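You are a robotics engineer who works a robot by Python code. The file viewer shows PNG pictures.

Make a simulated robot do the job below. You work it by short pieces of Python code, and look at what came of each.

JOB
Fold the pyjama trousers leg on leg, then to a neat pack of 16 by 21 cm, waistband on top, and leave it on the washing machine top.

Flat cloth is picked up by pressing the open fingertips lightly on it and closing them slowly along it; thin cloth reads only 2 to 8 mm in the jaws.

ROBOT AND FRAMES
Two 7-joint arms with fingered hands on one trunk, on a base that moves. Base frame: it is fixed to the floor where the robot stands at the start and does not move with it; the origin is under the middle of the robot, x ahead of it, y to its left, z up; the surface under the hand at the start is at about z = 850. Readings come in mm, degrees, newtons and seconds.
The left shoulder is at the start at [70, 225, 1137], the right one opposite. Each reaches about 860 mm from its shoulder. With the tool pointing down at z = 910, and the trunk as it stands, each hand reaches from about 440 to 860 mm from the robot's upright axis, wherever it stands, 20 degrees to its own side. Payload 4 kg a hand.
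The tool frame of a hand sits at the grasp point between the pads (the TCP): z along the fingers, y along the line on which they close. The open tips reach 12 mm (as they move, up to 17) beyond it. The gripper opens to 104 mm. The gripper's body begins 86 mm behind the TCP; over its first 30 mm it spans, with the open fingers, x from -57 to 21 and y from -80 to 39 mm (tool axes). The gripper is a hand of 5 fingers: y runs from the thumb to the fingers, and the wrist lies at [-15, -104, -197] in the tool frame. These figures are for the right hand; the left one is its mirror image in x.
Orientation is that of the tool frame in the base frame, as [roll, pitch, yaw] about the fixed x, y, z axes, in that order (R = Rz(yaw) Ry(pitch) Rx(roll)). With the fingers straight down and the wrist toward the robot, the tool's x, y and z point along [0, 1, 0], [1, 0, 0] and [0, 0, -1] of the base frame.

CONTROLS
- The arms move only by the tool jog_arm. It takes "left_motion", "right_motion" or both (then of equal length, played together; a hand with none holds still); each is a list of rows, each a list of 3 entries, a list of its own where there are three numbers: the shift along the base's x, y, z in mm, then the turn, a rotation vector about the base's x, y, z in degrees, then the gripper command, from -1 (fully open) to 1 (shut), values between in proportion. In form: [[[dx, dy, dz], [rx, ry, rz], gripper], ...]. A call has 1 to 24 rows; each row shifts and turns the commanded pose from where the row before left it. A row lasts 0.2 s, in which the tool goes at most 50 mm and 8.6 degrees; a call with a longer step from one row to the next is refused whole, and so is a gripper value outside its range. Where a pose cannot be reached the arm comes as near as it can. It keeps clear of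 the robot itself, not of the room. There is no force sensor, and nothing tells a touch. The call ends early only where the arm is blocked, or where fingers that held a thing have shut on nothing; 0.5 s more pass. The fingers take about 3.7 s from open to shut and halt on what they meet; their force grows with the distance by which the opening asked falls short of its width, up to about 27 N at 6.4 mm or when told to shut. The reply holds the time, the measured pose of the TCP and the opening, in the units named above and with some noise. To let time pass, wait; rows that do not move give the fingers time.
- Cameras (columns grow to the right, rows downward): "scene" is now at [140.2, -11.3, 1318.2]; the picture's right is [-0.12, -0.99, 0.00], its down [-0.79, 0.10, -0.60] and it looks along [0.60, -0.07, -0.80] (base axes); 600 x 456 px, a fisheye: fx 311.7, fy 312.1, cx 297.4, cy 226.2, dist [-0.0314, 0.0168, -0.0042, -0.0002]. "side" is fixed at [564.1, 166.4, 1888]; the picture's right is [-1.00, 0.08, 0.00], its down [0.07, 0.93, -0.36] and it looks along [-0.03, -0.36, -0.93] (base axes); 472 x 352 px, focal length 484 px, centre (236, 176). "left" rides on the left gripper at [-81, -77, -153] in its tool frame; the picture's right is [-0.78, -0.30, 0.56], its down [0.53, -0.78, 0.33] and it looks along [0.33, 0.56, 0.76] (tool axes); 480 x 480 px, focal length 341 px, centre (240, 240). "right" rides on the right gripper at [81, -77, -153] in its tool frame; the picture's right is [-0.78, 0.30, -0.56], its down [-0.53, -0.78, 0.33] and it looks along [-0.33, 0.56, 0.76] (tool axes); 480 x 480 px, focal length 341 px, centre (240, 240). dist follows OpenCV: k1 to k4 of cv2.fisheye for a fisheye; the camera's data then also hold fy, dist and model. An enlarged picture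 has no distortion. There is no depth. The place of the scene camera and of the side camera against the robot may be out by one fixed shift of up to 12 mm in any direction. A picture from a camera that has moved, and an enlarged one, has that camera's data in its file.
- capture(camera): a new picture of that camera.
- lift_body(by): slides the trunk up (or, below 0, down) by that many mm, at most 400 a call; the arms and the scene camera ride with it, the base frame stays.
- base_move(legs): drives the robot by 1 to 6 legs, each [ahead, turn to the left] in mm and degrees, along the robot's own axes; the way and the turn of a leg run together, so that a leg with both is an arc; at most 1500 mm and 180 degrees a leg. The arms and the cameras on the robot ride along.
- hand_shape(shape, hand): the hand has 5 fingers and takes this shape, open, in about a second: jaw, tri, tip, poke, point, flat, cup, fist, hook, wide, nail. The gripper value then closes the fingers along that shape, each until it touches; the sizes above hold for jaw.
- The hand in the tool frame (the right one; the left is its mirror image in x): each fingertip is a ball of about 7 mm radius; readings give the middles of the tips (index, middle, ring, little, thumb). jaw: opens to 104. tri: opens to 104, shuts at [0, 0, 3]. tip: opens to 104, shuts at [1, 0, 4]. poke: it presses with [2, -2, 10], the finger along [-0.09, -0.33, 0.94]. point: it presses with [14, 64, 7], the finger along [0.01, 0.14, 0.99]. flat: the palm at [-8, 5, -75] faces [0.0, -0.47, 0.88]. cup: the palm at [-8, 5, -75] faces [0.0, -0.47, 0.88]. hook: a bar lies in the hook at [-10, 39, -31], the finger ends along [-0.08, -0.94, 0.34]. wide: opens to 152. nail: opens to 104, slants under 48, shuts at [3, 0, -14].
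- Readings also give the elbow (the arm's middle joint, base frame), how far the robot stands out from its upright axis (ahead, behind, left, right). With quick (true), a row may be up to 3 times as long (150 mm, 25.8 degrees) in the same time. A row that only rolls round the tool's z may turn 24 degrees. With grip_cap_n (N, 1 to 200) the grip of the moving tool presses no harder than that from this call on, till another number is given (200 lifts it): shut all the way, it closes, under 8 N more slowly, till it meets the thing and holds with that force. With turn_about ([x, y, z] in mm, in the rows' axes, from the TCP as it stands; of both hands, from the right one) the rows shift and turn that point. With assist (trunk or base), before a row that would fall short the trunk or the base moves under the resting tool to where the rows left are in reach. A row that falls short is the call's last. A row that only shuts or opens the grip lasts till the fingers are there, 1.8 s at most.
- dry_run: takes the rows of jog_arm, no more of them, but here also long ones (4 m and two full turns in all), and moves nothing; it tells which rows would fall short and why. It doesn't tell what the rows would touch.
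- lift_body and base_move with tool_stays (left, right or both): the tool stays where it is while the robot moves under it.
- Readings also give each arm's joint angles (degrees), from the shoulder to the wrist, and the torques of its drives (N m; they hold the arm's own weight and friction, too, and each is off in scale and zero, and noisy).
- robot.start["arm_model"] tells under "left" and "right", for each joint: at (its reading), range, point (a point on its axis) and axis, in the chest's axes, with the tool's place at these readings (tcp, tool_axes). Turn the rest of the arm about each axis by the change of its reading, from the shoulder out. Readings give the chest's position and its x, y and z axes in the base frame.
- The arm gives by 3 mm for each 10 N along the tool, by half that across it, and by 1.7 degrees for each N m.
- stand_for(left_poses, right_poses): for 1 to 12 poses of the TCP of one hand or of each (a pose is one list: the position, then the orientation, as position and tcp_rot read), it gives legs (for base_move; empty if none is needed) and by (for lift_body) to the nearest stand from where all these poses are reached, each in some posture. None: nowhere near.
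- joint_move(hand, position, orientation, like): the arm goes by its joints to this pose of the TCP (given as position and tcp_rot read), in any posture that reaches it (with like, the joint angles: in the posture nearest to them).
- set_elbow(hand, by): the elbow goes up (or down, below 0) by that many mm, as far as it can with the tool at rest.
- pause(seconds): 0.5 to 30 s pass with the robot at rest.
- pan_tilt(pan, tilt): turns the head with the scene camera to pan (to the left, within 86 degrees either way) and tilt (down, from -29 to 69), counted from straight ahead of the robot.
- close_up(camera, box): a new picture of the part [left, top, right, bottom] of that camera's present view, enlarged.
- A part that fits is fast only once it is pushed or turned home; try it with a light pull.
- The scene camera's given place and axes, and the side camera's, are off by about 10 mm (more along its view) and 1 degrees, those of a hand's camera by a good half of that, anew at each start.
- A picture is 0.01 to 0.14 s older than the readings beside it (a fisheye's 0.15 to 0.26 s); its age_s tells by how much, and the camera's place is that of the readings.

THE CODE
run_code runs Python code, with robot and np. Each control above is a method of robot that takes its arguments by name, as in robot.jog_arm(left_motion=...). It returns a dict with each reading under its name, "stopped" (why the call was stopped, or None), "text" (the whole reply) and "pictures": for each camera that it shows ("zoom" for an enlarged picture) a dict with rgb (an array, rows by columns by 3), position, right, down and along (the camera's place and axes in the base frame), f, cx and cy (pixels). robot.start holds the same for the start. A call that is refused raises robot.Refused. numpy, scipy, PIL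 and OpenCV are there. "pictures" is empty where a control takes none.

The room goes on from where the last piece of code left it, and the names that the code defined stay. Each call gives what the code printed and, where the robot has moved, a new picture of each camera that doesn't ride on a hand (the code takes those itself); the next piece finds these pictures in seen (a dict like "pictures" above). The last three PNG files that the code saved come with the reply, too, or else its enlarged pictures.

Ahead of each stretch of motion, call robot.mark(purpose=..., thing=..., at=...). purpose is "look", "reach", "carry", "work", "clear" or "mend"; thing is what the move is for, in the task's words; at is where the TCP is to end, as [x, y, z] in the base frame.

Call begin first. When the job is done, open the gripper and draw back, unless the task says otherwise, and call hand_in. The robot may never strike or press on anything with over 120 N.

Request:
begin()

```text
The code runs in /workdir/runs/start0.
time_s: 0.0
left_position: [564.4, 172.1, 1153.7]
left_tcp_rot: [180.0, 0.1, 90.0]
left_width: 103.8
left_shape: jaw
left_fingertips: [[-5.9, 58.0, 2.9], [10.6, 58.9, 3.5], [28.1, 59.3, 0.3], [42.4, 57.0, -18.9], [-0.6, -59.1, 1.4]]
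left_joint angles: [104.4, 40.9, -70.4, 99.0, 73.9, -96.7, 54.3]
left_joint torques: [16.61, 0.79, 6.6, -0.98, -0.78, 0.2, 0.12]
left_elbow: [322.0, 427.0, 1208.0]
right_position: [518.0, -296.8, 1099.6]
right_tcp_rot: [180.0, 0.2, 90.2]
right_width: 103.8
right_shape: jaw
right_fingertips: [[5.3, 57.4, 3.4], [-11.3, 59.0, 4.2], [-28.1, 59.3, 0.8], [-43.0, 57.4, -19.1], [-0.2, -59.0, 1.9]]
right_joint angles: [-17.0, 130.1, 26.2, 112.6, 101.0, -50.8, 45.5]
right_joint torques: [9.9, 7.69, 7.25, -3.81, -0.34, 0.55, 0.09]
right_elbow: [151.0, -472.0, 1341.0]
trunk travel left (down, up): [-632.0, 308.0]
robot x, y, heading: [1.3, -0.6, -0.3]
stands out: [640.0, 270.0, 500.0, 550.0]
chest position: [0.2, -0.2, 1136.5]
chest axes: [[1.0, 0.0, -0.0002], [0.0, 1.0, 0.0], [0.0002, 0.0, 1.0]]
head pan, tilt: [-7.0, 52.9]
at 0 s; pictures: scene, side
```

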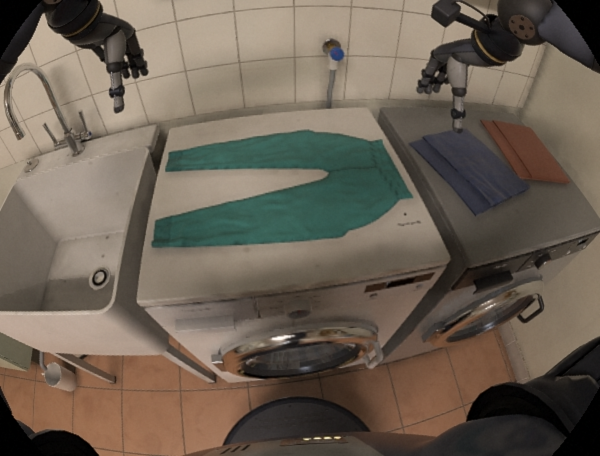

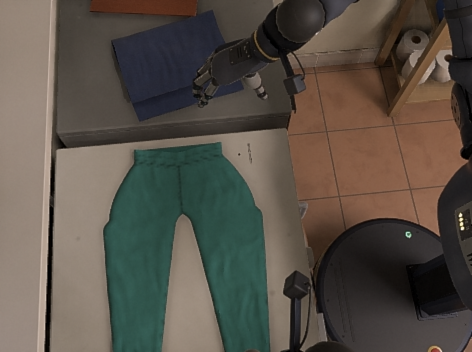

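```python
import numpy as np, cv2
from PIL import Image
print(robot.start.keys())
for k,v in robot.start['pictures'].items():
    print(k,{a:(b if a!='rgb' else b.shape) for a,b in v.items()})
print(robot.start['arm_model'])
r=robot.close_up(camera='scene',box=[130,90,450,320]); z1=r['pictures']['zoom']
print({a:(b if a!='rgb' else b.shape) for a,b in z1.items()})
r=robot.close_up(camera='side',box=[40,110,330,352]); z2=r['pictures']['zoom']
print({a:(b if a!='rgb' else b.shape) for a,b in z2.items()})
Image.fromarray(z1['rgb']).save('z1.png');Image.fromarray(z2['rgb']).save('z2.png')
```

```text
dict_keys(['stopped', 'text', 'time_s', 'left_position', 'left_tcp_rot', 'left_width', 'left_shape', 'left_fingertips', 'left_joint angles', 'left_joint torques', 'left_elbow', 'right_position', 'right_tcp_rot', 'right_width', 'right_shape', 'right_fingertips', 'right_joint angles', 'right_joint torques', 'right_elbow', 'trunk travel left (down, up)', 'robot x, y, heading', 'stands out', 'chest position', 'chest axes', 'head pan, tilt', 'pictures', 'arm_model'])
scene {'position': array([ 140.2,  -11.3, 1318.2]), 'right': array([-0.1223, -0.9925,  0.    ]), 'down': array([-0.7914,  0.0975, -0.6034]), 'along': array([ 0.5989, -0.0738, -0.7974]), 'f': 311.7, 'cx': 297.4, 'cy': 226.2, 'fy': 312.1, 'dist': array([-0.0314,  0.0168, -0.0042, -0.0002]), 'model': 'fisheye', 'age_s': 0.201, 'rgb': (456, 600, 3)}
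right {'position': array([ 441. , -215.6, 1252.2]), 'right': array([ 0.3003, -0.7737,  0.558 ]), 'down': array([-0.7749, -0.5389, -0.3302]), 'along': array([ 0.5562, -0.3333, -0.7614]), 'f': 341.1, 'cx': 240.0, 'cy': 240.0, 'age_s': 0.023, 'rgb': (480, 480, 3)}
left {'position': array([ 487.3,   90.6, 1305.9]), 'right': array([-0.2954, -0.7767, -0.5562]), 'down': array([-0.7775,  0.5338, -0.3326]), 'along': array([ 0.5552,  0.3342, -0.7616]), 'f': 341.1, 'cx': 240.0, 'cy': 240.0, 'age_s': 0.026, 'rgb': (480, 480, 3)}
side {'position': array([ 564.1,  166.4, 1888. ]), 'right': array([-0.9968,  0.0795,  0.    ]), 'down': array([ 0.0742,  0.9302, -0.3594]), 'along': array([-0.0286, -0.3582, -0.9332]), 'f': 483.6, 'cx': 236.0, 'cy': 176.0, 'age_s': 0.03, 'rgb': (352, 472, 3)}
{'left': {'at': [104.43, 40.86, -70.38, 98.99, 73.92, -96.72, 54.31], 'range': [[-66.0, 170.0], [-23.0, 147.0], [-147.0, 147.0], [2.0, 144.0], [-164.0, 164.0], [-115.0, 115.0], [-172.0, 172.0]], 'point': [[69.8, 155.0, 0.1], [69.8, 225.0, 0.1], [142.3, 289.8, 18.7], [321.8, 426.7, 71.9], [376.8, 357.4, 121.1], [459.5, 187.5, 214.6], [492.6, 187.5, 170.7]], 'axis': [[0.0, -1.0, 0.0], [-0.2493, 0.0, 0.9684], [-0.7324, -0.6542, -0.1886], [0.4476, -0.254, -0.8574], [-0.3923, 0.8059, -0.4435], [-0.6482, -0.5843, -0.4884], [-0.6023, 0.0009, 0.7983]], 'slides': [False, False, False, False, False, False, False], 'tcp': [564.0, 172.3, 17.4], 'tool_axes': [[-0.0003, 1.0, -0.0013], [1.0, 0.0003, 0.0006], [0.0006, -0.0013, -1.0]]}, 'right': {'at': [-16.95, 130.08, 26.17, 112.55, 101.02, -50.81, 45.54], 'range': [[-66.0, 170.0], [-23.0, 147.0], [-147.0, 147.0], [2.0, 144.0], [-164.0, 164.0], [-115.0, 115.0], [-172.0, 172.0]], 'point': [[69.8, -155.0, 0.1], [69.8, -225.0, 0.1], [88.4, -300.7, 61.1], [150.9, -471.8, 204.5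], [242.2, -428.6, 198.6], [413.3, -311.5, 160.7], [446.4, -311.5, 116.8]], 'axis': [[0.0, -1.0, 0.0], [-0.9566, 0.0, 0.2915], [0.1876, -0.7652, 0.6159], [-0.2217, 0.5778, 0.7855], [0.8118, 0.5557, -0.1797], [0.5727, -0.6972, 0.4312], [0.6015, 0.0, -0.7989]], 'slides': [False, False, False, False, False, False, False], 'tcp': [517.6, -296.6, -36.6], 'tool_axes': [[-0.0036, 1.0, -0.0027], [1.0, 0.0036, -0.0004], [-0.0004, -0.0027, -1.0]]}}
{'position': array([ 140.2,  -11.3, 1318.2]), 'right': array([-0.1223, -0.9925,  0.    ]), 'down': array([-0.7914,  0.0975, -0.6034]), 'along': array([ 0.5989, -0.0738, -0.7974]), 'f': 485.0, 'cx': 317.1, 'cy': 343.9, 'age_s': 0.201, 'rgb': (600, 600, 3)}
{'position': array([ 564.1,  166.4, 1888. ]), 'right': array([-0.9968,  0.0795,  0.    ]), 'down': array([ 0.0742,  0.9302, -0.3594]), 'along': array([-0.0286, -0.3582, -0.9332]), 'f': 703.4, 'cx': 310.2, 'cy': 96.0, 'age_s': 0.03, 'rgb': (352, 472, 3)}
at 0 s; pictures: z1.png, z2.png
```

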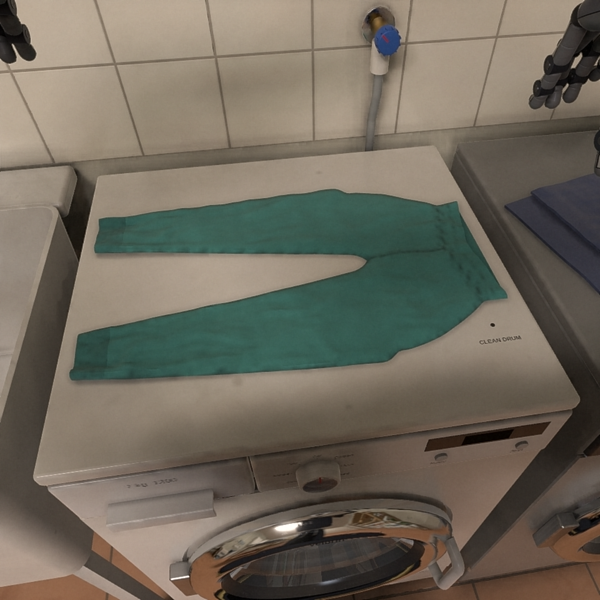

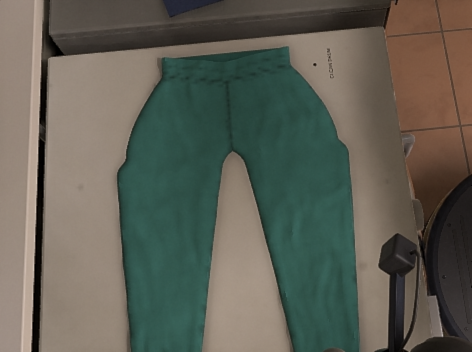

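```python
def proj(p,P):
    P=np.asarray(P,float); d=P-p['position']
    x=d@p['right'];y=d@p['down'];z=d@p['along']
    if p.get('model')=='fisheye':
        r=np.hypot(x,y);th=np.arctan2(r,z);k=p['dist']
        td=th*(1+k[0]*th**2+k[1]*th**4+k[2]*th**6+k[3]*th**8)
        s=td/np.maximum(r,1e-9)
        return np.stack([p['cx']+p['f']*x*s,p['cy']+p['fy']*y*s],-1)
    z=np.where(z<1,1e-3,z)
    return np.stack([p['cx']+p['f']*x/z,p['cy']+p['f']*y/z],-1)
def ray(p,u,v):
    if p.get('model')=='fisheye':
        a=(u-p['cx'])/p['f'];b=(v-p['cy'])/p['fy'];td=np.hypot(a,b);k=p['dist'];th=td
        for i in range(20): th=td/(1+k[0]*th**2+k[1]*th**4+k[2]*th**6+k[3]*th**8)
        s=np.sin(th)/max(td,1e-9); d=a*s*p['right']+b*s*p['down']+np.cos(th)*p['along']
    else:
        d=(u-p['cx'])/p['f']*p['right']+(v-p['cy'])/p['f']*p['down']+p['along']
    return d/np.linalg.norm(d)
def onz(p,u,v,z=850):
    d=ray(p,u,v);return p['position']+d*(z-p['position'][2])/d[2]
def tri(obs):
    A=np.zeros((3,3));b=np.zeros(3)
    for p,u,v in obs:
        d=ray(p,u,v);M=np.eye(3)-np.outer(d,d);A+=M;b+=M@p['position']
    X=np.linalg.solve(A,b)
    return X,[np.linalg.norm(np.cross(X-p['position'],ray(p,u,v))) for p,u,v in obs]
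def ortho(p,z=850,xr=(330,950),yr=(-380,380),s=1.3,grid=50):
    xs=np.arange(xr[1],xr[0],-1/s);ys=np.arange(yr[1],yr[0],-1/s)
    X,Y=np.meshgrid(xs,ys,indexing='ij')
    uv=proj(p,np.stack([X,Y,np.full_like(X,z)],-1)).astype(np.float32)
    im=cv2.remap(np.ascontiguousarray(p['rgb']),uv[...,0],uv[...,1],cv2.INTER_CUBIC)
    if grid:
        ov=im.copy()
        for x in range(int(np.ceil(xr[0]/grid)*grid),xr[1],grid):
            r=int(round((xr[1]-x)*s));cv2.line(ov,(0,r),(im.shape[1],r),(255,255,0),1);cv2.putText(im,str(x),(2,r-2),0,0.4,(255,255,255),1);cv2.putText(ov,str(x),(2,r-2),0,0.4,(255,255,255),1)
        for y in range(int(np.ceil(yr[0]/grid)*grid),yr[1],grid):
            c=int(round((yr[1]-y)*s));cv2.line(ov,(c,0),(c,im.shape[0]),(255,255,0),1);cv2.putText(im,str(y),(c+2,12),0,0.4,(255,255,255),1);cv2.putText(ov,str(y),(c+2,12),0,0.4,(255,255,255),1)
        im=cv2.addWeighted(im,0.75,ov,0.25,0)
    return im
def save(n,im): Image.fromarray(im).save(n)
save('o1.png',ortho(z1)); save('o2.png',ortho(robot.start['pictures']['side']))
L0=robot.capture(camera='left')['pictures']['left'];R0=robot.capture(camera='right')['pictures']['right']
save('h.png',np.hstack([L0['rgb'],R0['rgb']]))
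```

```text
at 0 s; pictures: o1.png, o2.png, h.png
```

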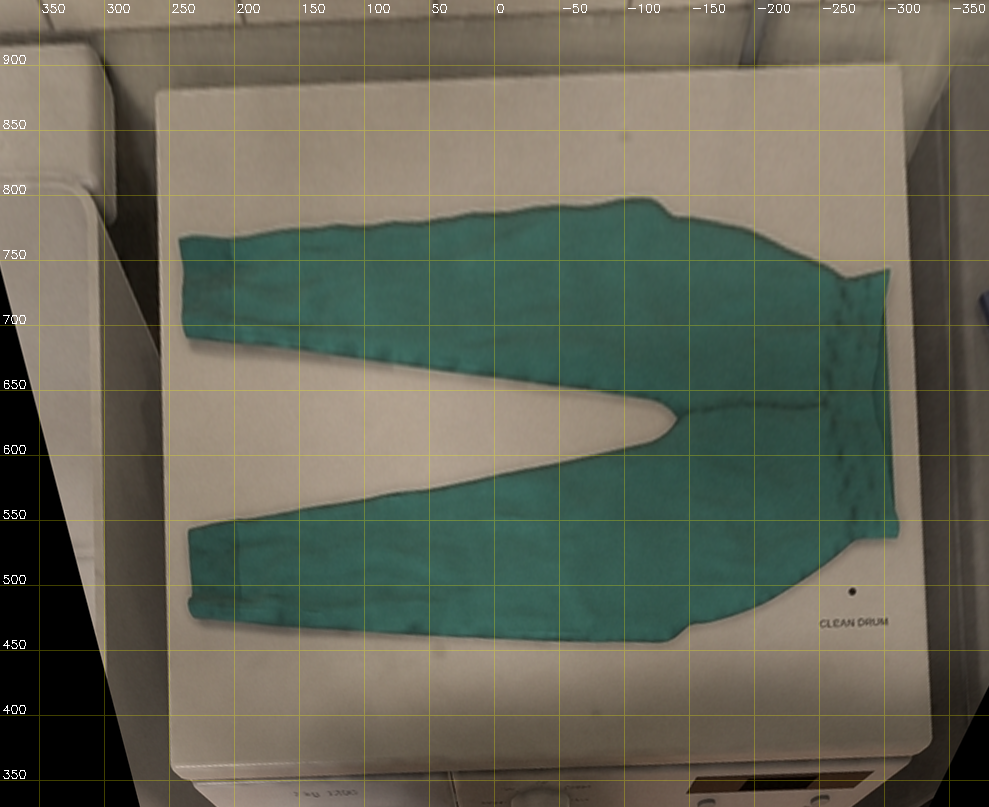

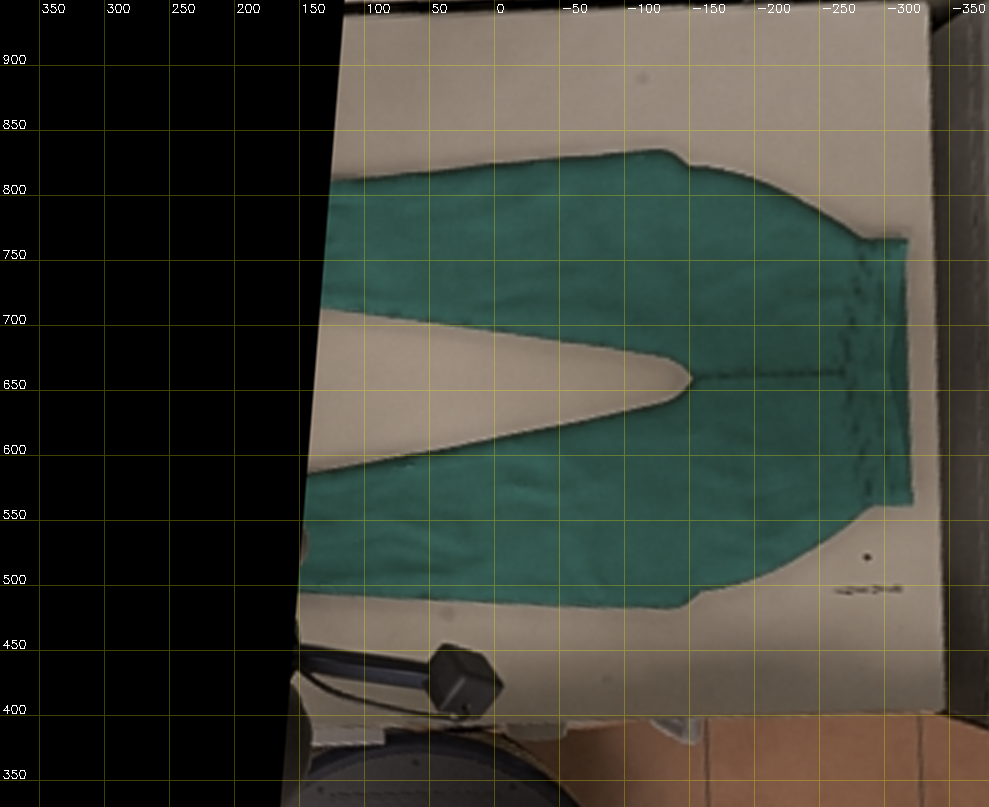

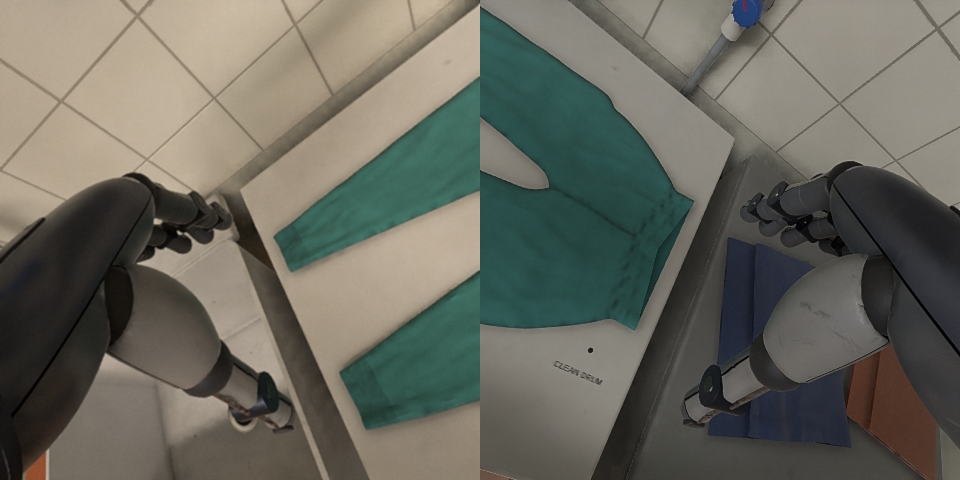

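```python
save('o3.png',ortho(L0)); save('o4.png',ortho(R0))
```

```text
at 0 s; pictures: o3.png, o4.png
```

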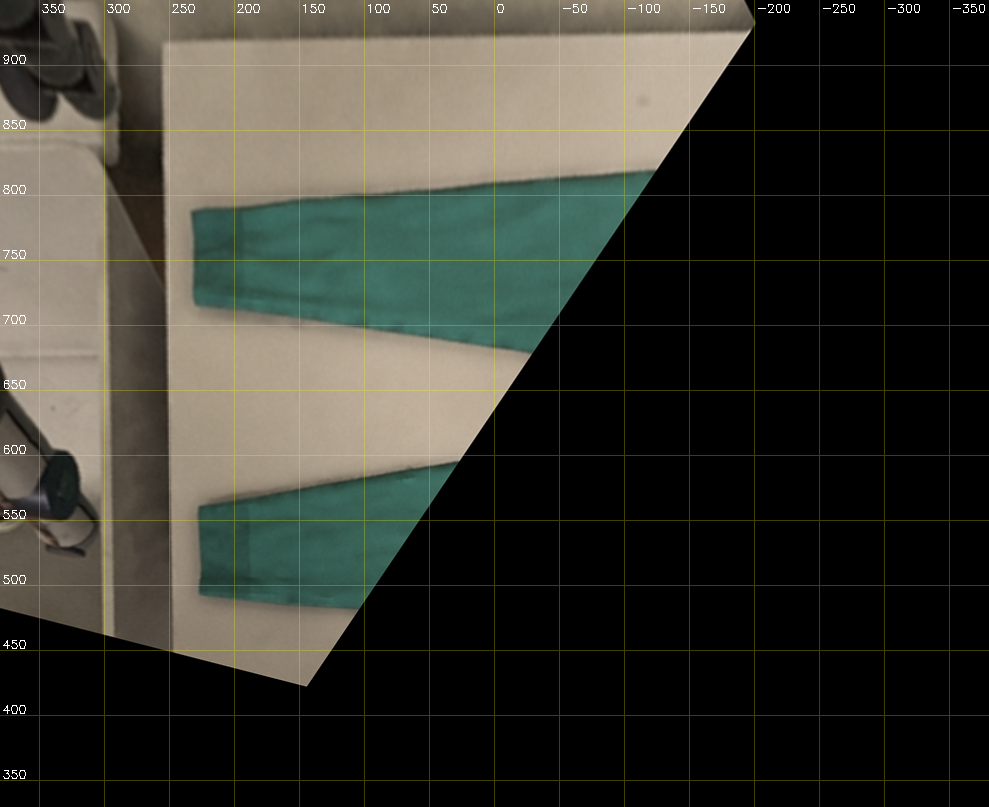

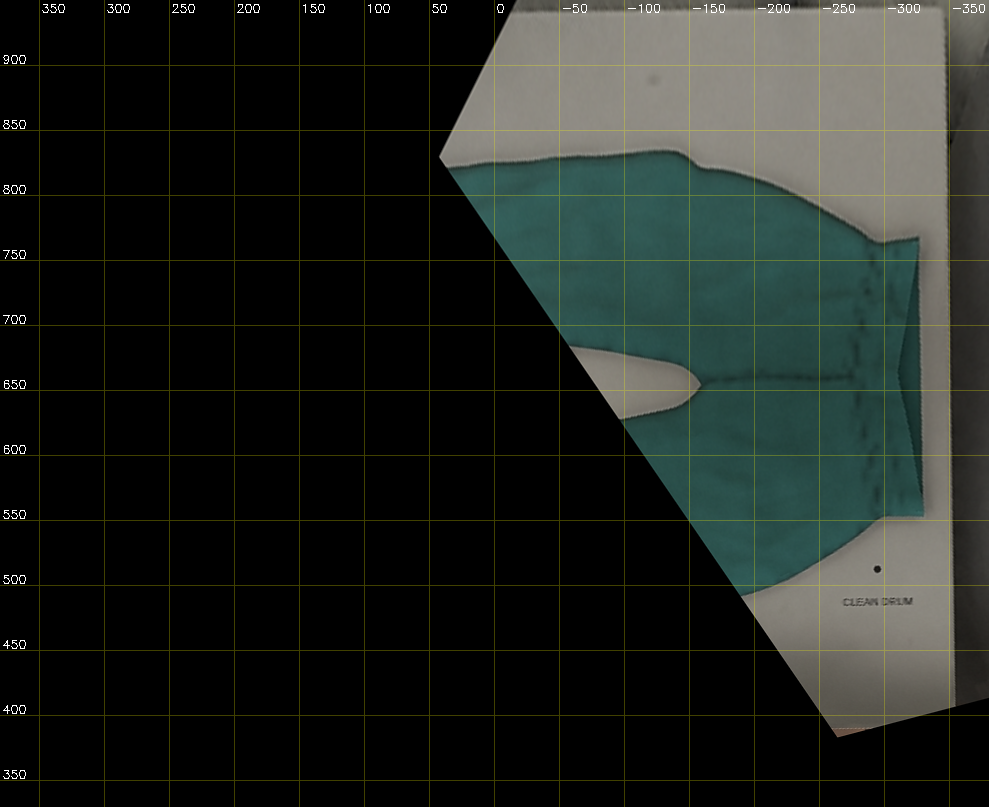

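```python
def zoom(c,box): return robot.close_up(camera=c,box=[int(b) for b in box])['pictures']['zoom']
zl=zoom('left',[250,200,480,440]); zr=zoom('right',[30,130,260,360])
save('a.png',np.hstack([zl['rgb'],zr['rgb']]))
from scipy.spatial.transform import Rotation as Rot
def Rt(rpy): return Rot.from_euler('xyz',rpy,degrees=True).as_matrix()
def tips(r,h): return np.array(r[h+'_position'])+np.array(r[h+'_fingertips'])@Rt(r[h+'_tcp_rot']).T
S=robot.start
sl=zoom('scene',[85,45,165,125]); sr=zoom('scene',[405,60,485,140]); dr=zoom('side',[180,45,290,125])
def mark(p,Ps):
    im=p['rgb'].copy()
    for u,v in proj(p,Ps): cv2.circle(im,(int(u),int(v)),3,(255,0,0),-1); print(round(u),round(v),end='; ')
    print(); return im
save('b.png',np.hstack([mark(sl,tips(S,'left')),mark(sr,tips(S,'right'))])); save('c.png',cv2.resize(mark(dr,tips(S,'right')),None,fx=2,fy=2))
```

```text
481 247; 433 250; 376 242; 297 181; 368 409; 
168 275; 213 271; 266 257; 343 192; 367 472; 
131 244; 125 212; 121 175; 121 120; 396 212;
at 0 s; pictures: a.png, b.png, c.png
```

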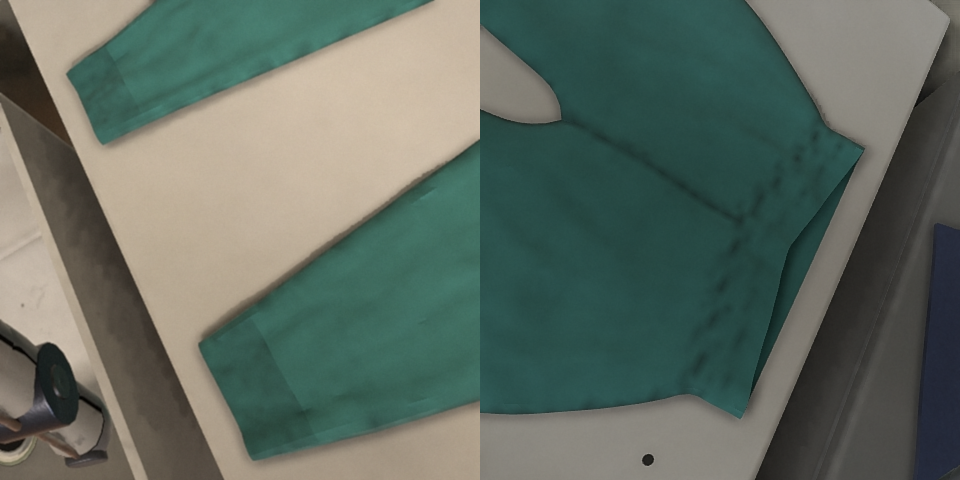

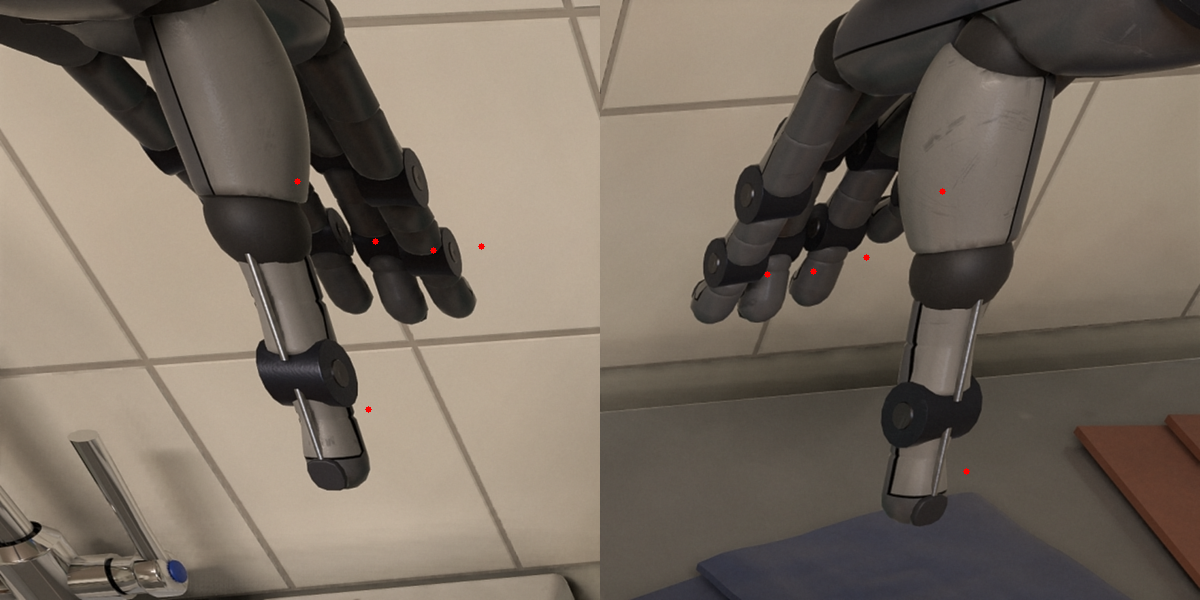

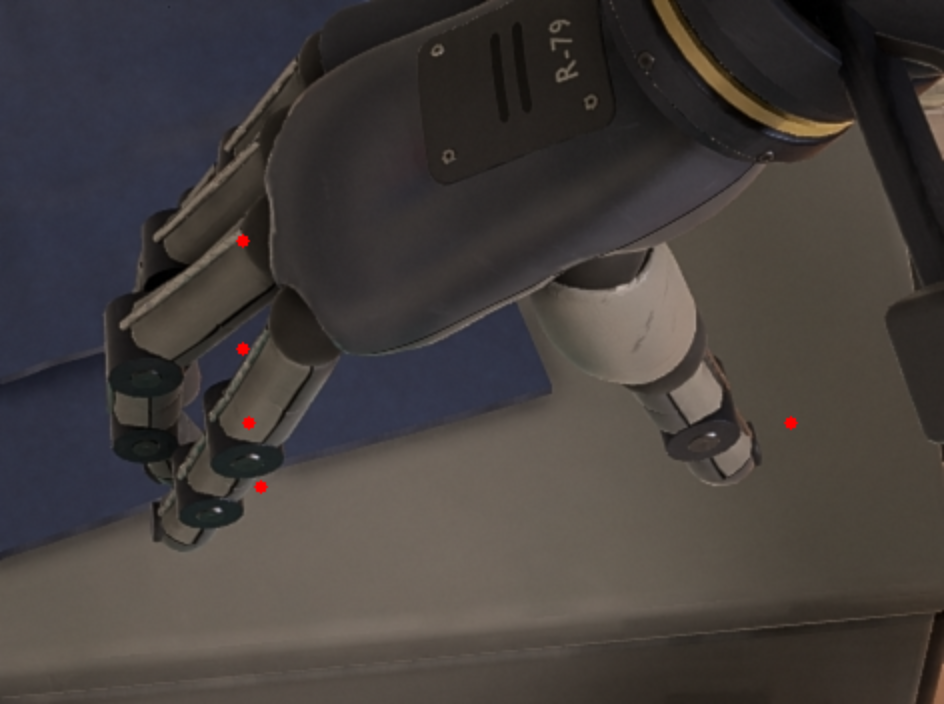

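```python
hl=zoom('left',[110,170,310,450]); hr=zoom('right',[170,170,370,450])
save('a.png',cv2.resize(np.hstack([mark(hl,tips(S,'left')),mark(hr,tips(S,'right'))]),None,fx=1.5,fy=1.5))
from scipy.optimize import least_squares
def o2w(c,r,z=850,xr=(330,950),yr=(-380,380),s=1.3): return np.array([xr[1]-r/s,yr[1]-c/s,z])
side0=S['pictures']['side']
F={'scene':(z1,dict(dot=(852,591),A=(625,137),B=(437,651),C=(596,713),cr=(678,418),wn=(898,537),wf=(890,269),fo=(179,239),fi=(186,337),ni=(189,529),no=(193,617),FL=(156,91),FR=(900,63))),
 'side':(side0,dict(dot=(867,557),A=(642,78),B=(446,613),C=(606,679),cr=(693,379),wn=(913,504),wf=(907,239))),
 'left':(L0,dict(A=(643,100),fo=(191,211),fi=(195,304),ni=(199,507),no=(200,595),FL=(162,41))),
 'right':(R0,dict(dot=(877,569),A=(653,80),cr=(701,385),wn=(924,516),wf=(919,237),FR=(944,7)))}
OBS=[]
for c,(p,d) in F.items():
    for n,(u,v) in d.items(): OBS.append((c,p,n,proj(p,o2w(u,v)),1.0 if n not in('FL','FR') else 2))
TL=tips(S,'left');TR=tips(S,'right')
KN=[('scene',sl,TL[0],(454,296),6),('scene',sl,TL[1],(404,300),6),('scene',sl,TL[2],(350,293),6),('scene',sl,TL[4],(339,463),6),
 ('scene',sr,TR[0],(113,300),6),('scene',sr,TR[1],(161,299),6),('scene',sr,TR[2],(213,284),6),('scene',sr,TR[4],(313,499),6),
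 ('side',dr,TR[0],(93,261),4),('side',dr,TR[4],(362,229),4)]
cams=['scene','side','left','right']
def corr(p,x):
    q=dict(p);B=np.stack([p['right'],p['down'],p['along']],1)
    q['position']=p['position']+B@x[:3];B2=B@Rot.from_rotvec(np.radians(x[3:6])).as_matrix()
    q['right'],q['down'],q['along']=B2.T;return q
names=list(F['scene'][1].keys())
def unpack(x):
    C={c:x[6*i:6*i+6] for i,c in enumerate(cams)};z=x[24];P={n:x[25+3*i:28+3*i] for i,n in enumerate(names)};return C,z,P
def res(x):
    C,z,P=unpack(x);r=[]
    for c,p,n,uv,s in OBS: r+=list((proj(corr(p,C[c]),P[n])-uv)/s)
    for c,p,X,uv,s in KN: r+=list((proj(corr(p,C[c]),X)-uv)/s)
    for c in cams:
        k=1 if c in('scene','side') else 0.4
        r+=list(C[c][:3]/(10*k))+list(C[c][3:]/(0.9*max(k,.55)))
    for n in names:
        if n in('dot','A','B','C'): r.append((P[n][2]-z)/0.2)
        elif n in('FL','FR'): r.append((P[n][2]-z+3)/2)
        else: r.append((P[n][2]-z-5)/3)
    r.append((z-850)/5)
    return np.array(r)
x0=np.r_[np.zeros(24),850,np.concatenate([o2w(*F['scene'][1][n]) for n in names])]
sol=least_squares(res,x0);CC,zt,P=unpack(sol.x)
np.set_printoptions(precision=1,suppress=True,linewidth=160)
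print(CC,zt,sol.cost);print(P)
```

```text
258 85; 226 108; 188 128; 125 137; 357 425; 
220 88; 253 110; 290 129; 355 138; 122 426; 
{'scene': array([ 8.3, -3.6, -3.4,  0.8,  0.2,  1. ]), 'side': array([ 7.4, -6.8, -5.5, -0.1,  0.4,  0.3]), 'left': array([-1.4,  0. , -4. ,  0.2,  0. ,  0.2]), 'right': array([-3.1,  2.8, -1. , -0.3, -0.4, -0.2])} 848.6844772805438 9.489834035267352
{'dot': array([ 504.9, -291.8,  848.7]), 'A': array([ 876. , -120. ,  848.7]), 'B': array([463.8,  34.8, 848.7]), 'C': array([412.1, -89.3, 848.7]), 'cr': array([ 643. , -157.3,  852.2]), 'wn': array([ 544.4, -326.5,  852.5]), 'wf': array([ 750.6, -321.4,  856.5]), 'fo': array([787.6, 231.7, 855.8]), 'fi': array([716.2, 229.3, 852.5]), 'ni': array([559.7, 226.6, 854.5]), 'no': array([492. , 225.8, 852.7]), 'FL': array([926.4, 255.9, 845.6]), 'FR': array([ 933.9, -341.9,  845.6])}
at 0 s; pictures: a.png
```

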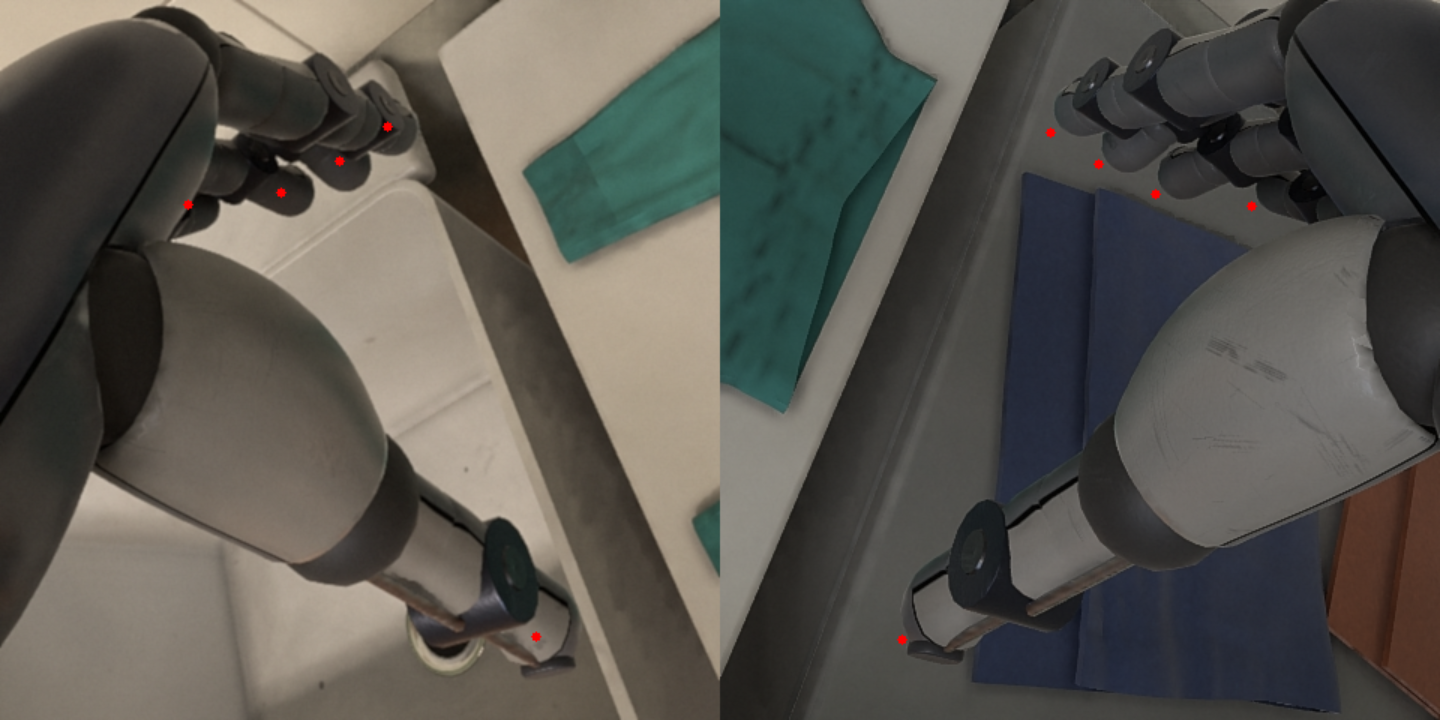

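```python
KN+=[('left',hl,TL[0],(393/1.5,130/1.5),3),('left',hl,TL[1],(346/1.5,166/1.5),3),('left',hl,TL[2],(290/1.5,192/1.5),3),('left',hl,TL[4],(543/1.5,636/1.5),4),
('right',hr,TR[0],(359/1.5,113/1.5),3),('right',hr,TR[1],(407/1.5,148/1.5),3),('right',hr,TR[2],(462/1.5,175/1.5),3),('right',hr,TR[4],(218/1.5,630/1.5),4)]
sol=least_squares(res,sol.x);CC,zt,P=unpack(sol.x)
print(CC,zt,sol.cost);print(P)
J=sol.jac;cov=np.linalg.inv(J.T@J);print('sd z',np.sqrt(cov[24,24]))
def cam(c,box=None):
    p=robot.capture(camera=c)['pictures'][c] if box is None else zoom(c,box)
    return corr(p,CC[c])
sc=cam('scene',[140,115,430,260]); sd=cam('side',[80,125,300,352])
O_sc=ortho(sc,z=zt+4,xr=(400,900),yr=(-380,280),s=1.8);save('o1.png',O_sc); save('o2.png',ortho(sd,z=zt+4,xr=(400,900),yr=(-380,280),s=1.8))
```

```text
{'scene': array([ 8.5, -4.1, -3.3,  0.7,  0.1,  1. ]), 'side': array([ 8.6, -8.3, -5.1, -0.2,  0.3,  0.3]), 'left': array([-1.7,  0.5, -2.5,  0.3,  0.1,  0.2]), 'right': array([-5.3,  3.4,  2.7, -0.2, -0.3, -0.1])} 847.3713807408549 12.865609217982824
{'dot': array([ 506.1, -291.8,  847.4]), 'A': array([ 877. , -120.2,  847.3]), 'B': array([464.6,  35. , 847.4]), 'C': array([412.8, -89.3, 847.4]), 'cr': array([ 644. , -157.6,  850.8]), 'wn': array([ 545.3, -326.3,  851.5]), 'wf': array([ 751.2, -321.4,  855.4]), 'fo': array([788.7, 232.3, 854.7]), 'fi': array([717.2, 229.9, 851.4]), 'ni': array([560.6, 227.3, 853.3]), 'no': array([492.9, 226.5, 851.5]), 'FL': array([927.7, 256.6, 844.3]), 'FR': array([ 934.4, -341.8,  844.4])}
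sd z 2.475737612329252
at 0 s; pictures: o1.png, o2.png
```

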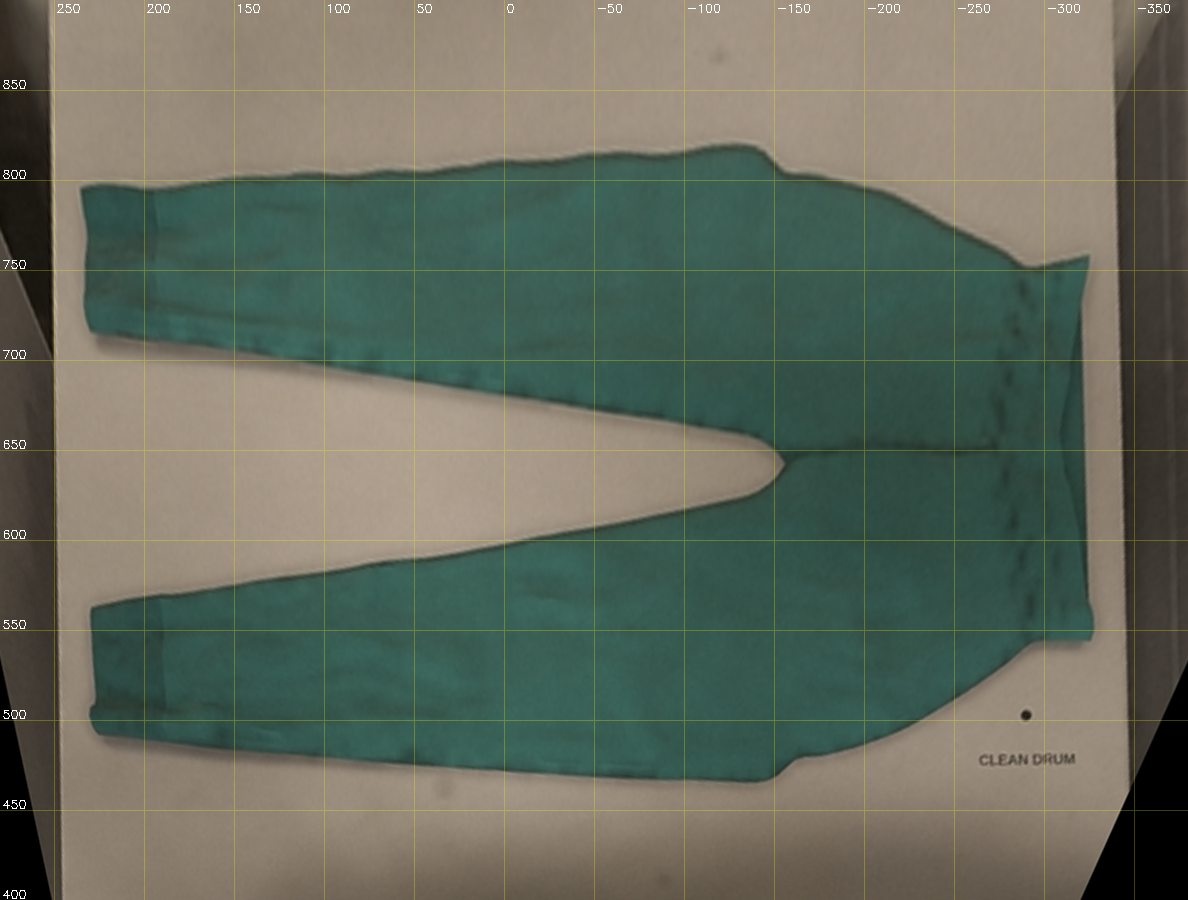

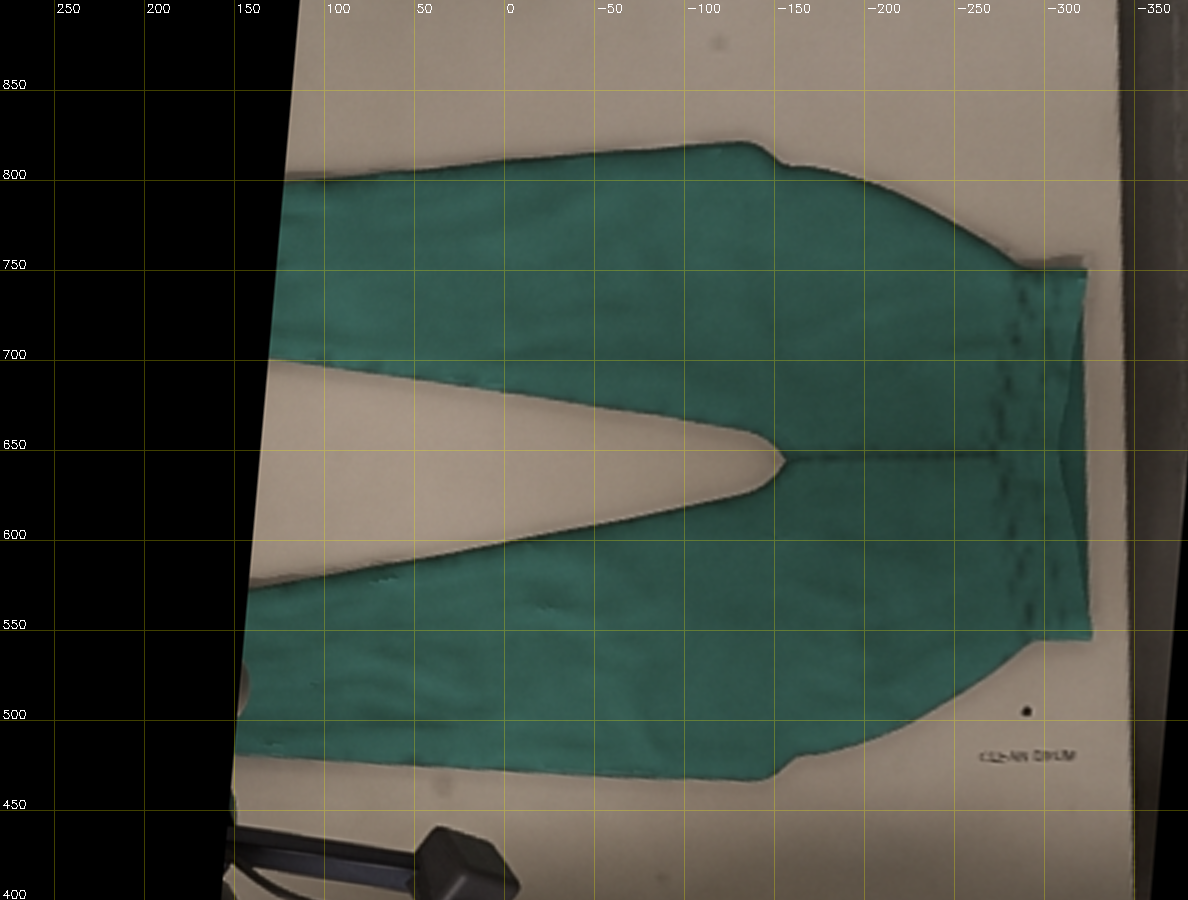

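```python
R0d=Rt([180,0,90])
def Rw(tilt=0,yaw=0):
    # tilt>0: fingers point forward (away from the wrist side); yaw about base z
    return Rot.from_euler('z',yaw,degrees=True).as_matrix()@Rot.from_euler('y',-tilt,degrees=True).as_matrix()@R0d
CMD={h:[np.array(S[h+'_position'],float),Rt(S[h+'_tcp_rot']),104.] for h in('left','right')}
def gv(w): return float(np.clip(1-2*w/104,-1,1))
def rows(h,poses,start=None):
    p,R,_=start or CMD[h];out=[]
    for q,Q,w in poses:
        out.append([list(map(float,np.array(q)-p)),list(map(float,np.degrees(Rot.from_matrix(Q@R.T).as_rotvec()))),gv(w)]);p=np.array(q,float);R=Q
    return out
LOG=[]
def show(r):
    print('t',r['time_s'],'stopped',r['stopped'])
    for h in('left','right'):
        print(h,r[h+'_position'],r[h+'_tcp_rot'],'w',r[h+'_width'],'cmd',CMD[h][0],'\n  tips',r[h+'_fingertips'],'\n  tq',r[h+'_joint torques'],'q',r[h+'_joint angles'])
def go(left=None,right=None,quiet=False,**k):
    global last
    a={}
    if left: a['left_motion']=rows('left',left)
    if right: a['right_motion']=rows('right',right)
    r=robot.jog_arm(**a,**k)
    if left: CMD['left']=[np.array(left[-1][0],float),left[-1][1],left[-1][2]]
    if right: CMD['right']=[np.array(right[-1][0],float),right[-1][1],right[-1][2]]
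    last=r;LOG.append(r)
    if not quiet or r['stopped']: show(r)
    return r
def dry(left=None,right=None):
    a={}
    if left: a['left_motion']=rows('left',left)
    if right: a['right_motion']=rows('right',right)
    print(robot.dry_run(**a)['text'])
def ease(n):
    t=np.arange(1,n+1)/n;return 0.5-0.5*np.cos(np.pi*t)
def slerp(A,B,s): return Rot.from_rotvec(s*Rot.from_matrix(B@A.T).as_rotvec()).as_matrix()@A
def bez(h,ctrl,R,w,n,start=None,wrate=None):
    p0,Ra,w0=start or CMD[h];Pn=[np.array(p0,float)]+[np.array(c,float) for c in ctrl];out=[]
    for s in ease(n):
        Q=Pn
        while len(Q)>1: Q=[a+(b-a)*s for a,b in zip(Q[:-1],Q[1:])]
        out.append((Q[0],slerp(Ra,R,s),w))
    return out
dry(left=[((767,165,885),Rw(),41),((767,165,860),Rw(),41),((645,165,955),Rw(10),0),((535,165,875),Rw(30),0),((470,165,900),Rw(30),40)],
    right=[((765,-212,885),Rw(),41),((765,-212,860),Rw(),41),((645,-212,955),Rw(10),0),((545,-212,875),Rw(30),0),((470,-212,900),Rw(30),40)])
```

```text
right hand would fall short: row 1, 2, 3 (row 1: joint 1, 2 at its end (1 is at the shoulder); short by 91.0 mm and 0.0 degrees; another posture of the arm reaches the last pose; with assist the robot looks for a place from which the rows are in reach)
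left fingertips at the last pose, as now bent (base frame): [[522.0, 159.0, 927.0], [523.0, 176.0, 926.0], [522.0, 193.0, 930.0], [510.0, 208.0, 945.0], [420.0, 165.0, 869.0]]
right fingertips at the last pose, as now bent (base frame): [[522.0, -206.0, 927.0], [523.0, -223.0, 926.0], [521.0, -240.0, 930.0], [510.0, -255.0, 945.0], [420.0, -212.0, 869.0]]
at 0 s; pictures: scene, side
```

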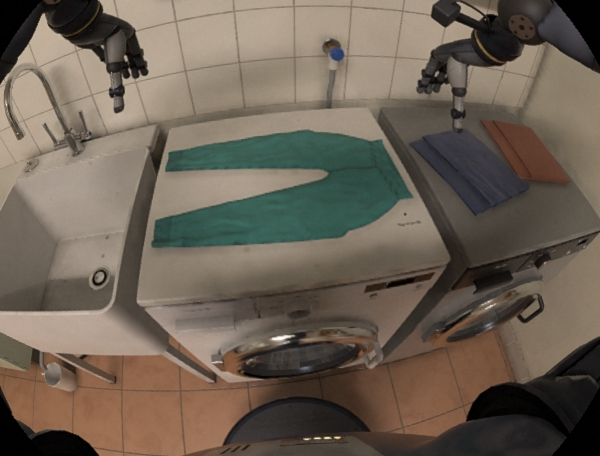

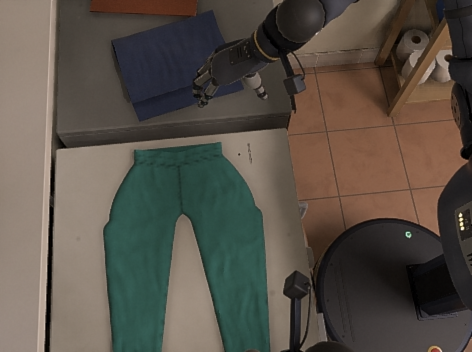

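```python
AM=S['arm_model']
def fk(h,q,chest=np.array([0.2,-0.2,1136.5])):
    m=AM[h];R=np.eye(3);t=np.zeros(3);pts=[]
    for i in range(7):
        a=np.array(m['axis'][i]);p=np.array(m['point'][i]);pts.append(R@p+t+chest)
        Ri=Rot.from_rotvec(a/np.linalg.norm(a)*np.radians(q[i]-m['at'][i])).as_matrix()
        t=R@(p-Ri@p)+t;R=R@Ri
    return R@np.array(m['tcp'])+t+chest,R@np.array(m['tool_axes']).T,np.array(pts)
def ik(h,p,R,q0,wq=0.02,chest=np.array([0.2,-0.2,1136.5])):
    rg=np.array(AM[h]['range']);q0=np.clip(q0,rg[:,0]+1,rg[:,1]-1)
    def f(q):
        a,B,_=fk(h,q,chest);return np.r_[a-p,np.degrees(Rot.from_matrix(B@R.T).as_rotvec())*3,wq*(q-q0)]
    s=least_squares(f,q0,bounds=(rg[:,0],rg[:,1]));return s.x,np.linalg.norm(s.fun[:6])
rng=np.random.default_rng(0)
for h,p in(('right',(765,-212,885)),('left',(767,165,885))):
    rg=np.array(AM[h]['range']);out=[]
    for i in range(25):
        q,e=ik(h,np.array(p),Rw(),rng.uniform(rg[:,0],rg[:,1]))
        if e<1: out.append(q)
    for q in sorted(out,key=lambda q:q[0]): print(h,q,fk(h,q)[2][3],'margin',np.min(np.minimum(q-rg[:,0],rg[:,1]-q)).round())
```

```text
right [ 59.7  -0.7   1.8  51.8  -1.4 -74.5  -1.1] [ 364.9 -222.   987.3] margin 22.0
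right [ 59.7   1.5  -2.8  51.9   2.6 -74.5   1.3] [ 364.8 -232.9  987.3] margin 25.0
right [ 60.    4.1  -8.5  51.8   7.3 -74.2   4.2] [ 365.  -246.   988.9] margin 27.0
right [  62.5   12.   -26.6   51.8 -157.7   72.  -166.9] [ 366.1 -285.1 1002.5] margin 5.0
right [  63.5   13.8  -31.2   51.8 -154.    71.1 -164.8] [ 366.5 -294.  1007.8] margin 7.0
right [ 68.1  19.3 -47.6  51.9  38.4 -67.1  22. ] [ 368.6 -320.1 1031.2] margin 42.0
right [ 69.3  20.2 -51.1  51.8  40.9 -66.1  23.3] [ 369.1 -324.5 1037. ] margin 43.0
right [ 75.  -23.   66.4  51.8 128.6  61.5 151.4] [ 372.3 -113.2 1063.8] margin 0.0
right [  76.4   23.9  -70.1   51.8 -125.7   60.2 -150.7] [ 372.2 -341.8 1070.7] margin 21.0
right [  88.5   25.   -99.    51.8 -105.8   49.5 -144.4] [ 377.2 -346.7 1125.6] margin 28.0
right [ 95.2 -22.8 115.3  51.9 -86.2 -43.  -37.7] [ 380.8 -114.2 1156.2] margin 0.0
right [  95.6   22.9 -116.5   51.9  -92.6   42.4 -142.7] [ 380.2 -337.3 1158.1] margin 29.0
right [  97.5   22.  -121.4   51.9  -88.5   40.3 -142.7] [ 381.  -332.9 1167. ] margin 26.0
right [ 98.7 -20.8 124.8  51.9  85.7  39.  142.4] [ 382.3 -123.2 1173.2] margin 2.0
right [ 100.1   20.2 -128.8   51.8  -81.7   37.2 -143.3] [ 382.3 -324.7 1179.6] margin 18.0
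right [105.6 -14.1 147.   51.8  61.6  29.4 147.4] [ 385.4 -155.5 1207. ] margin 0.0
right [ 105.6   14.5 -147.    51.8  118.6  -29.3   32.1] [ 384.9 -297.3 1206.8] margin 0.0
right [ 105.6  -14.1  147.    51.9 -118.3  -29.4  -32.7] [ 385.3 -155.4 1207.1] margin 0.0
left [ 66.3  11.6 -39.9  50.2  28.5 -69.8  22.1] [ 374.6  278.5 1019.7] margin 35.0
left [ 68.7 -23.   48.   50.2 137.5  65.1 162.4] [ 363.4  109.6 1036.7] margin 0.0
left [ 68.7 -23.   48.   50.2 137.5  65.1 162.4] [ 363.5  109.6 1036.8] margin 0.0
left [ 68.8 -23.   48.   50.1 137.4  65.1 162.4] [ 363.5  109.6 1036.9] margin 0.0
left [ 82.1  19.8 -83.6  50.2  60.8 -56.8  36.7] [ 384.6  318.  1095.3] margin 43.0
left [  90.7   19.3 -104.5   50.2   76.2  -48.8   40.7] [ 388.   315.4 1135.4] margin 42.0
left [  91.2   19.1 -105.8   50.2   77.2  -48.3   40.9] [ 388.2  314.8 1137.9] margin 41.0
left [  91.7   19.  -107.1   50.2 -101.8   47.8 -139. ] [ 388.3  314.2 1140.3] margin 33.0
left [  94.1   18.2 -113.2   50.2  -96.9   45.3 -138.4] [ 389.1  310.3 1151.6] margin 34.0
left [  94.6   18.  -114.5   50.2   84.2  -44.7   41.7] [ 389.2  309.2 1154. ] margin 33.0
left [  97.6   16.4 -122.5   50.2   91.1  -41.3   41.8] [ 390.   301.9 1168.2] margin 25.0
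left [ 100.8  -23.   132.    50.2 -105.7  -34.9  -28.7] [ 376.7  109.6 1181.3] margin 0.0
left [100.8 -23.  132.1  50.2  74.4  34.9 151.2] [ 376.7  109.5 1181.5] margin 0.0
left [100.8 -23.  132.1  50.2  74.4  34.9 151.2] [ 376.7  109.5 1181.5] margin 0.0
left [100.8 -23.  132.1  50.3  74.4  34.8 151.2] [ 376.7  109.5 1181.6] margin 0.0
at 0 s; pictures: none, as the robot has not moved
```

```python
qr=np.array(S['right_joint angles'])
for tgt,q0 in(((700,-225,990),[90,30,-80,70,70,-60,40]),((735,-218,950),[85,25,-75,60,62,-60,35]),((735,-218,950),[70,20,-45,60,40,-70,22])):
    q,e=ik('right',np.array(tgt),Rw(),np.array(q0,float),wq=0.05);print(tgt,q,e)
    for s in np.linspace(0,1,9):
        p,R,pts=fk('right',qr+(q-qr)*s);print('  ',p,R[:,2]*10,pts[3])
```

```text
(700, -225, 990) [ 91.9  38.2 -84.   76.2  66.2 -68.4  41.1] 0.015599776180807368
   [ 517.6 -296.5 1099.5] [ -0.  -0. -10.] [ 151.3 -471.9 1341. ]
   [ 516.6 -407.6 1112.9] [ 0.9  0.8 -9.9] [  99.1 -512.8 1296.9]
   [ 507.9 -482.8 1086.1] [ 1.5  1.9 -9.7] [  72.5 -540.7 1235.3]
   [ 513.4 -510.3 1033.6] [ 1.6  3.  -9.4] [  76.6 -554.1 1169.3]
   [ 540.3 -490.3  978.9] [ 1.2  3.9 -9.1] [ 110.1 -552.5 1113. ]
   [ 582.1 -433.6  941.7] [ 0.5  4.3 -9. ] [ 165.7 -536.2 1078.2]
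   [ 627.  -358.2  931.4] [-0.2  3.8 -9.2] [ 231.6 -506.3 1072.4]
   [ 666.8 -283.7  947.9] [-0.5  2.4 -9.7] [ 294.3 -464.8 1097. ]
   [ 700. -225.  990.] [ -0.   0. -10.] [ 341.2 -413.8 1147.7]
(735, -218, 950) [ 84.6  31.7 -77.4  65.2  60.9 -65.8  35.8] 0.012665176814295678
   [ 517.6 -296.5 1099.5] [ -0.  -0. -10.] [ 151.3 -471.9 1341. ]
   [ 523.3 -414.5 1114.6] [ 1.1  0.8 -9.9] [ 101.3 -515.  1292.6]
   [ 517.5 -499.  1084.6] [ 1.7  1.8 -9.7] [  76.9 -543.1 1226.8]
   [ 524.4 -534.3 1023.8] [ 1.8  2.9 -9.4] [  83.2 -554.9 1156.6]
   [ 553.4 -517.5  957.5] [ 1.5  3.8 -9.1] [ 118.8 -549.6 1096.1]
   [ 599.4 -458.7  909.1] [ 0.7  4.2 -9. ] [ 176.5 -527.8 1057. ]
   [ 650.2 -376.3  890.9] [-0.1  3.8 -9.3] [ 244.8 -491.  1046.7]
   [ 696.3 -291.   904.9] [-0.5  2.4 -9.7] [ 310.2 -441.4 1067. ]
   [ 735. -218.  950.] [ -0.   0. -10.] [ 360.1 -381.9 1113.3]
(735, -218, 950) [ 69.5  24.4 -45.3  65.2  39.8 -78.3  25. ] 0.01285401180830042
   [ 517.6 -296.5 1099.5] [ -0.  -0. -10.] [ 151.3 -471.9 1341. ]
   [ 528.1 -411.9 1123.2] [ 1.3  0.4 -9.9] [ 105.7 -516.8 1288.1]
   [ 524.4 -502.8 1103.3] [ 2.   0.9 -9.8] [  83.2 -545.1 1218.7]
   [ 528.8 -552.  1049.3] [ 2.1  1.6 -9.6] [  88.6 -555.1 1144.2]
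   [ 553.3 -551.8  982.9] [ 1.8  2.3 -9.6] [ 121.4 -546.3 1077.1]
   [ 597.4 -505.2  927.9] [ 1.1  2.8 -9.5] [ 175.7 -519.  1028.2]
   [ 650.5 -423.6  901.1] [ 0.4  2.7 -9.6] [ 241.8 -475.1 1005.2]
   [ 699.7 -323.   909.1] [-0.2  1.7 -9.8] [ 307.9 -417.1 1010.8]
   [ 735. -218.  950.] [ -0.   0. -10.] [ 361.9 -348.5 1042.6]
at 0 s; pictures: none, as the robot has not moved
```

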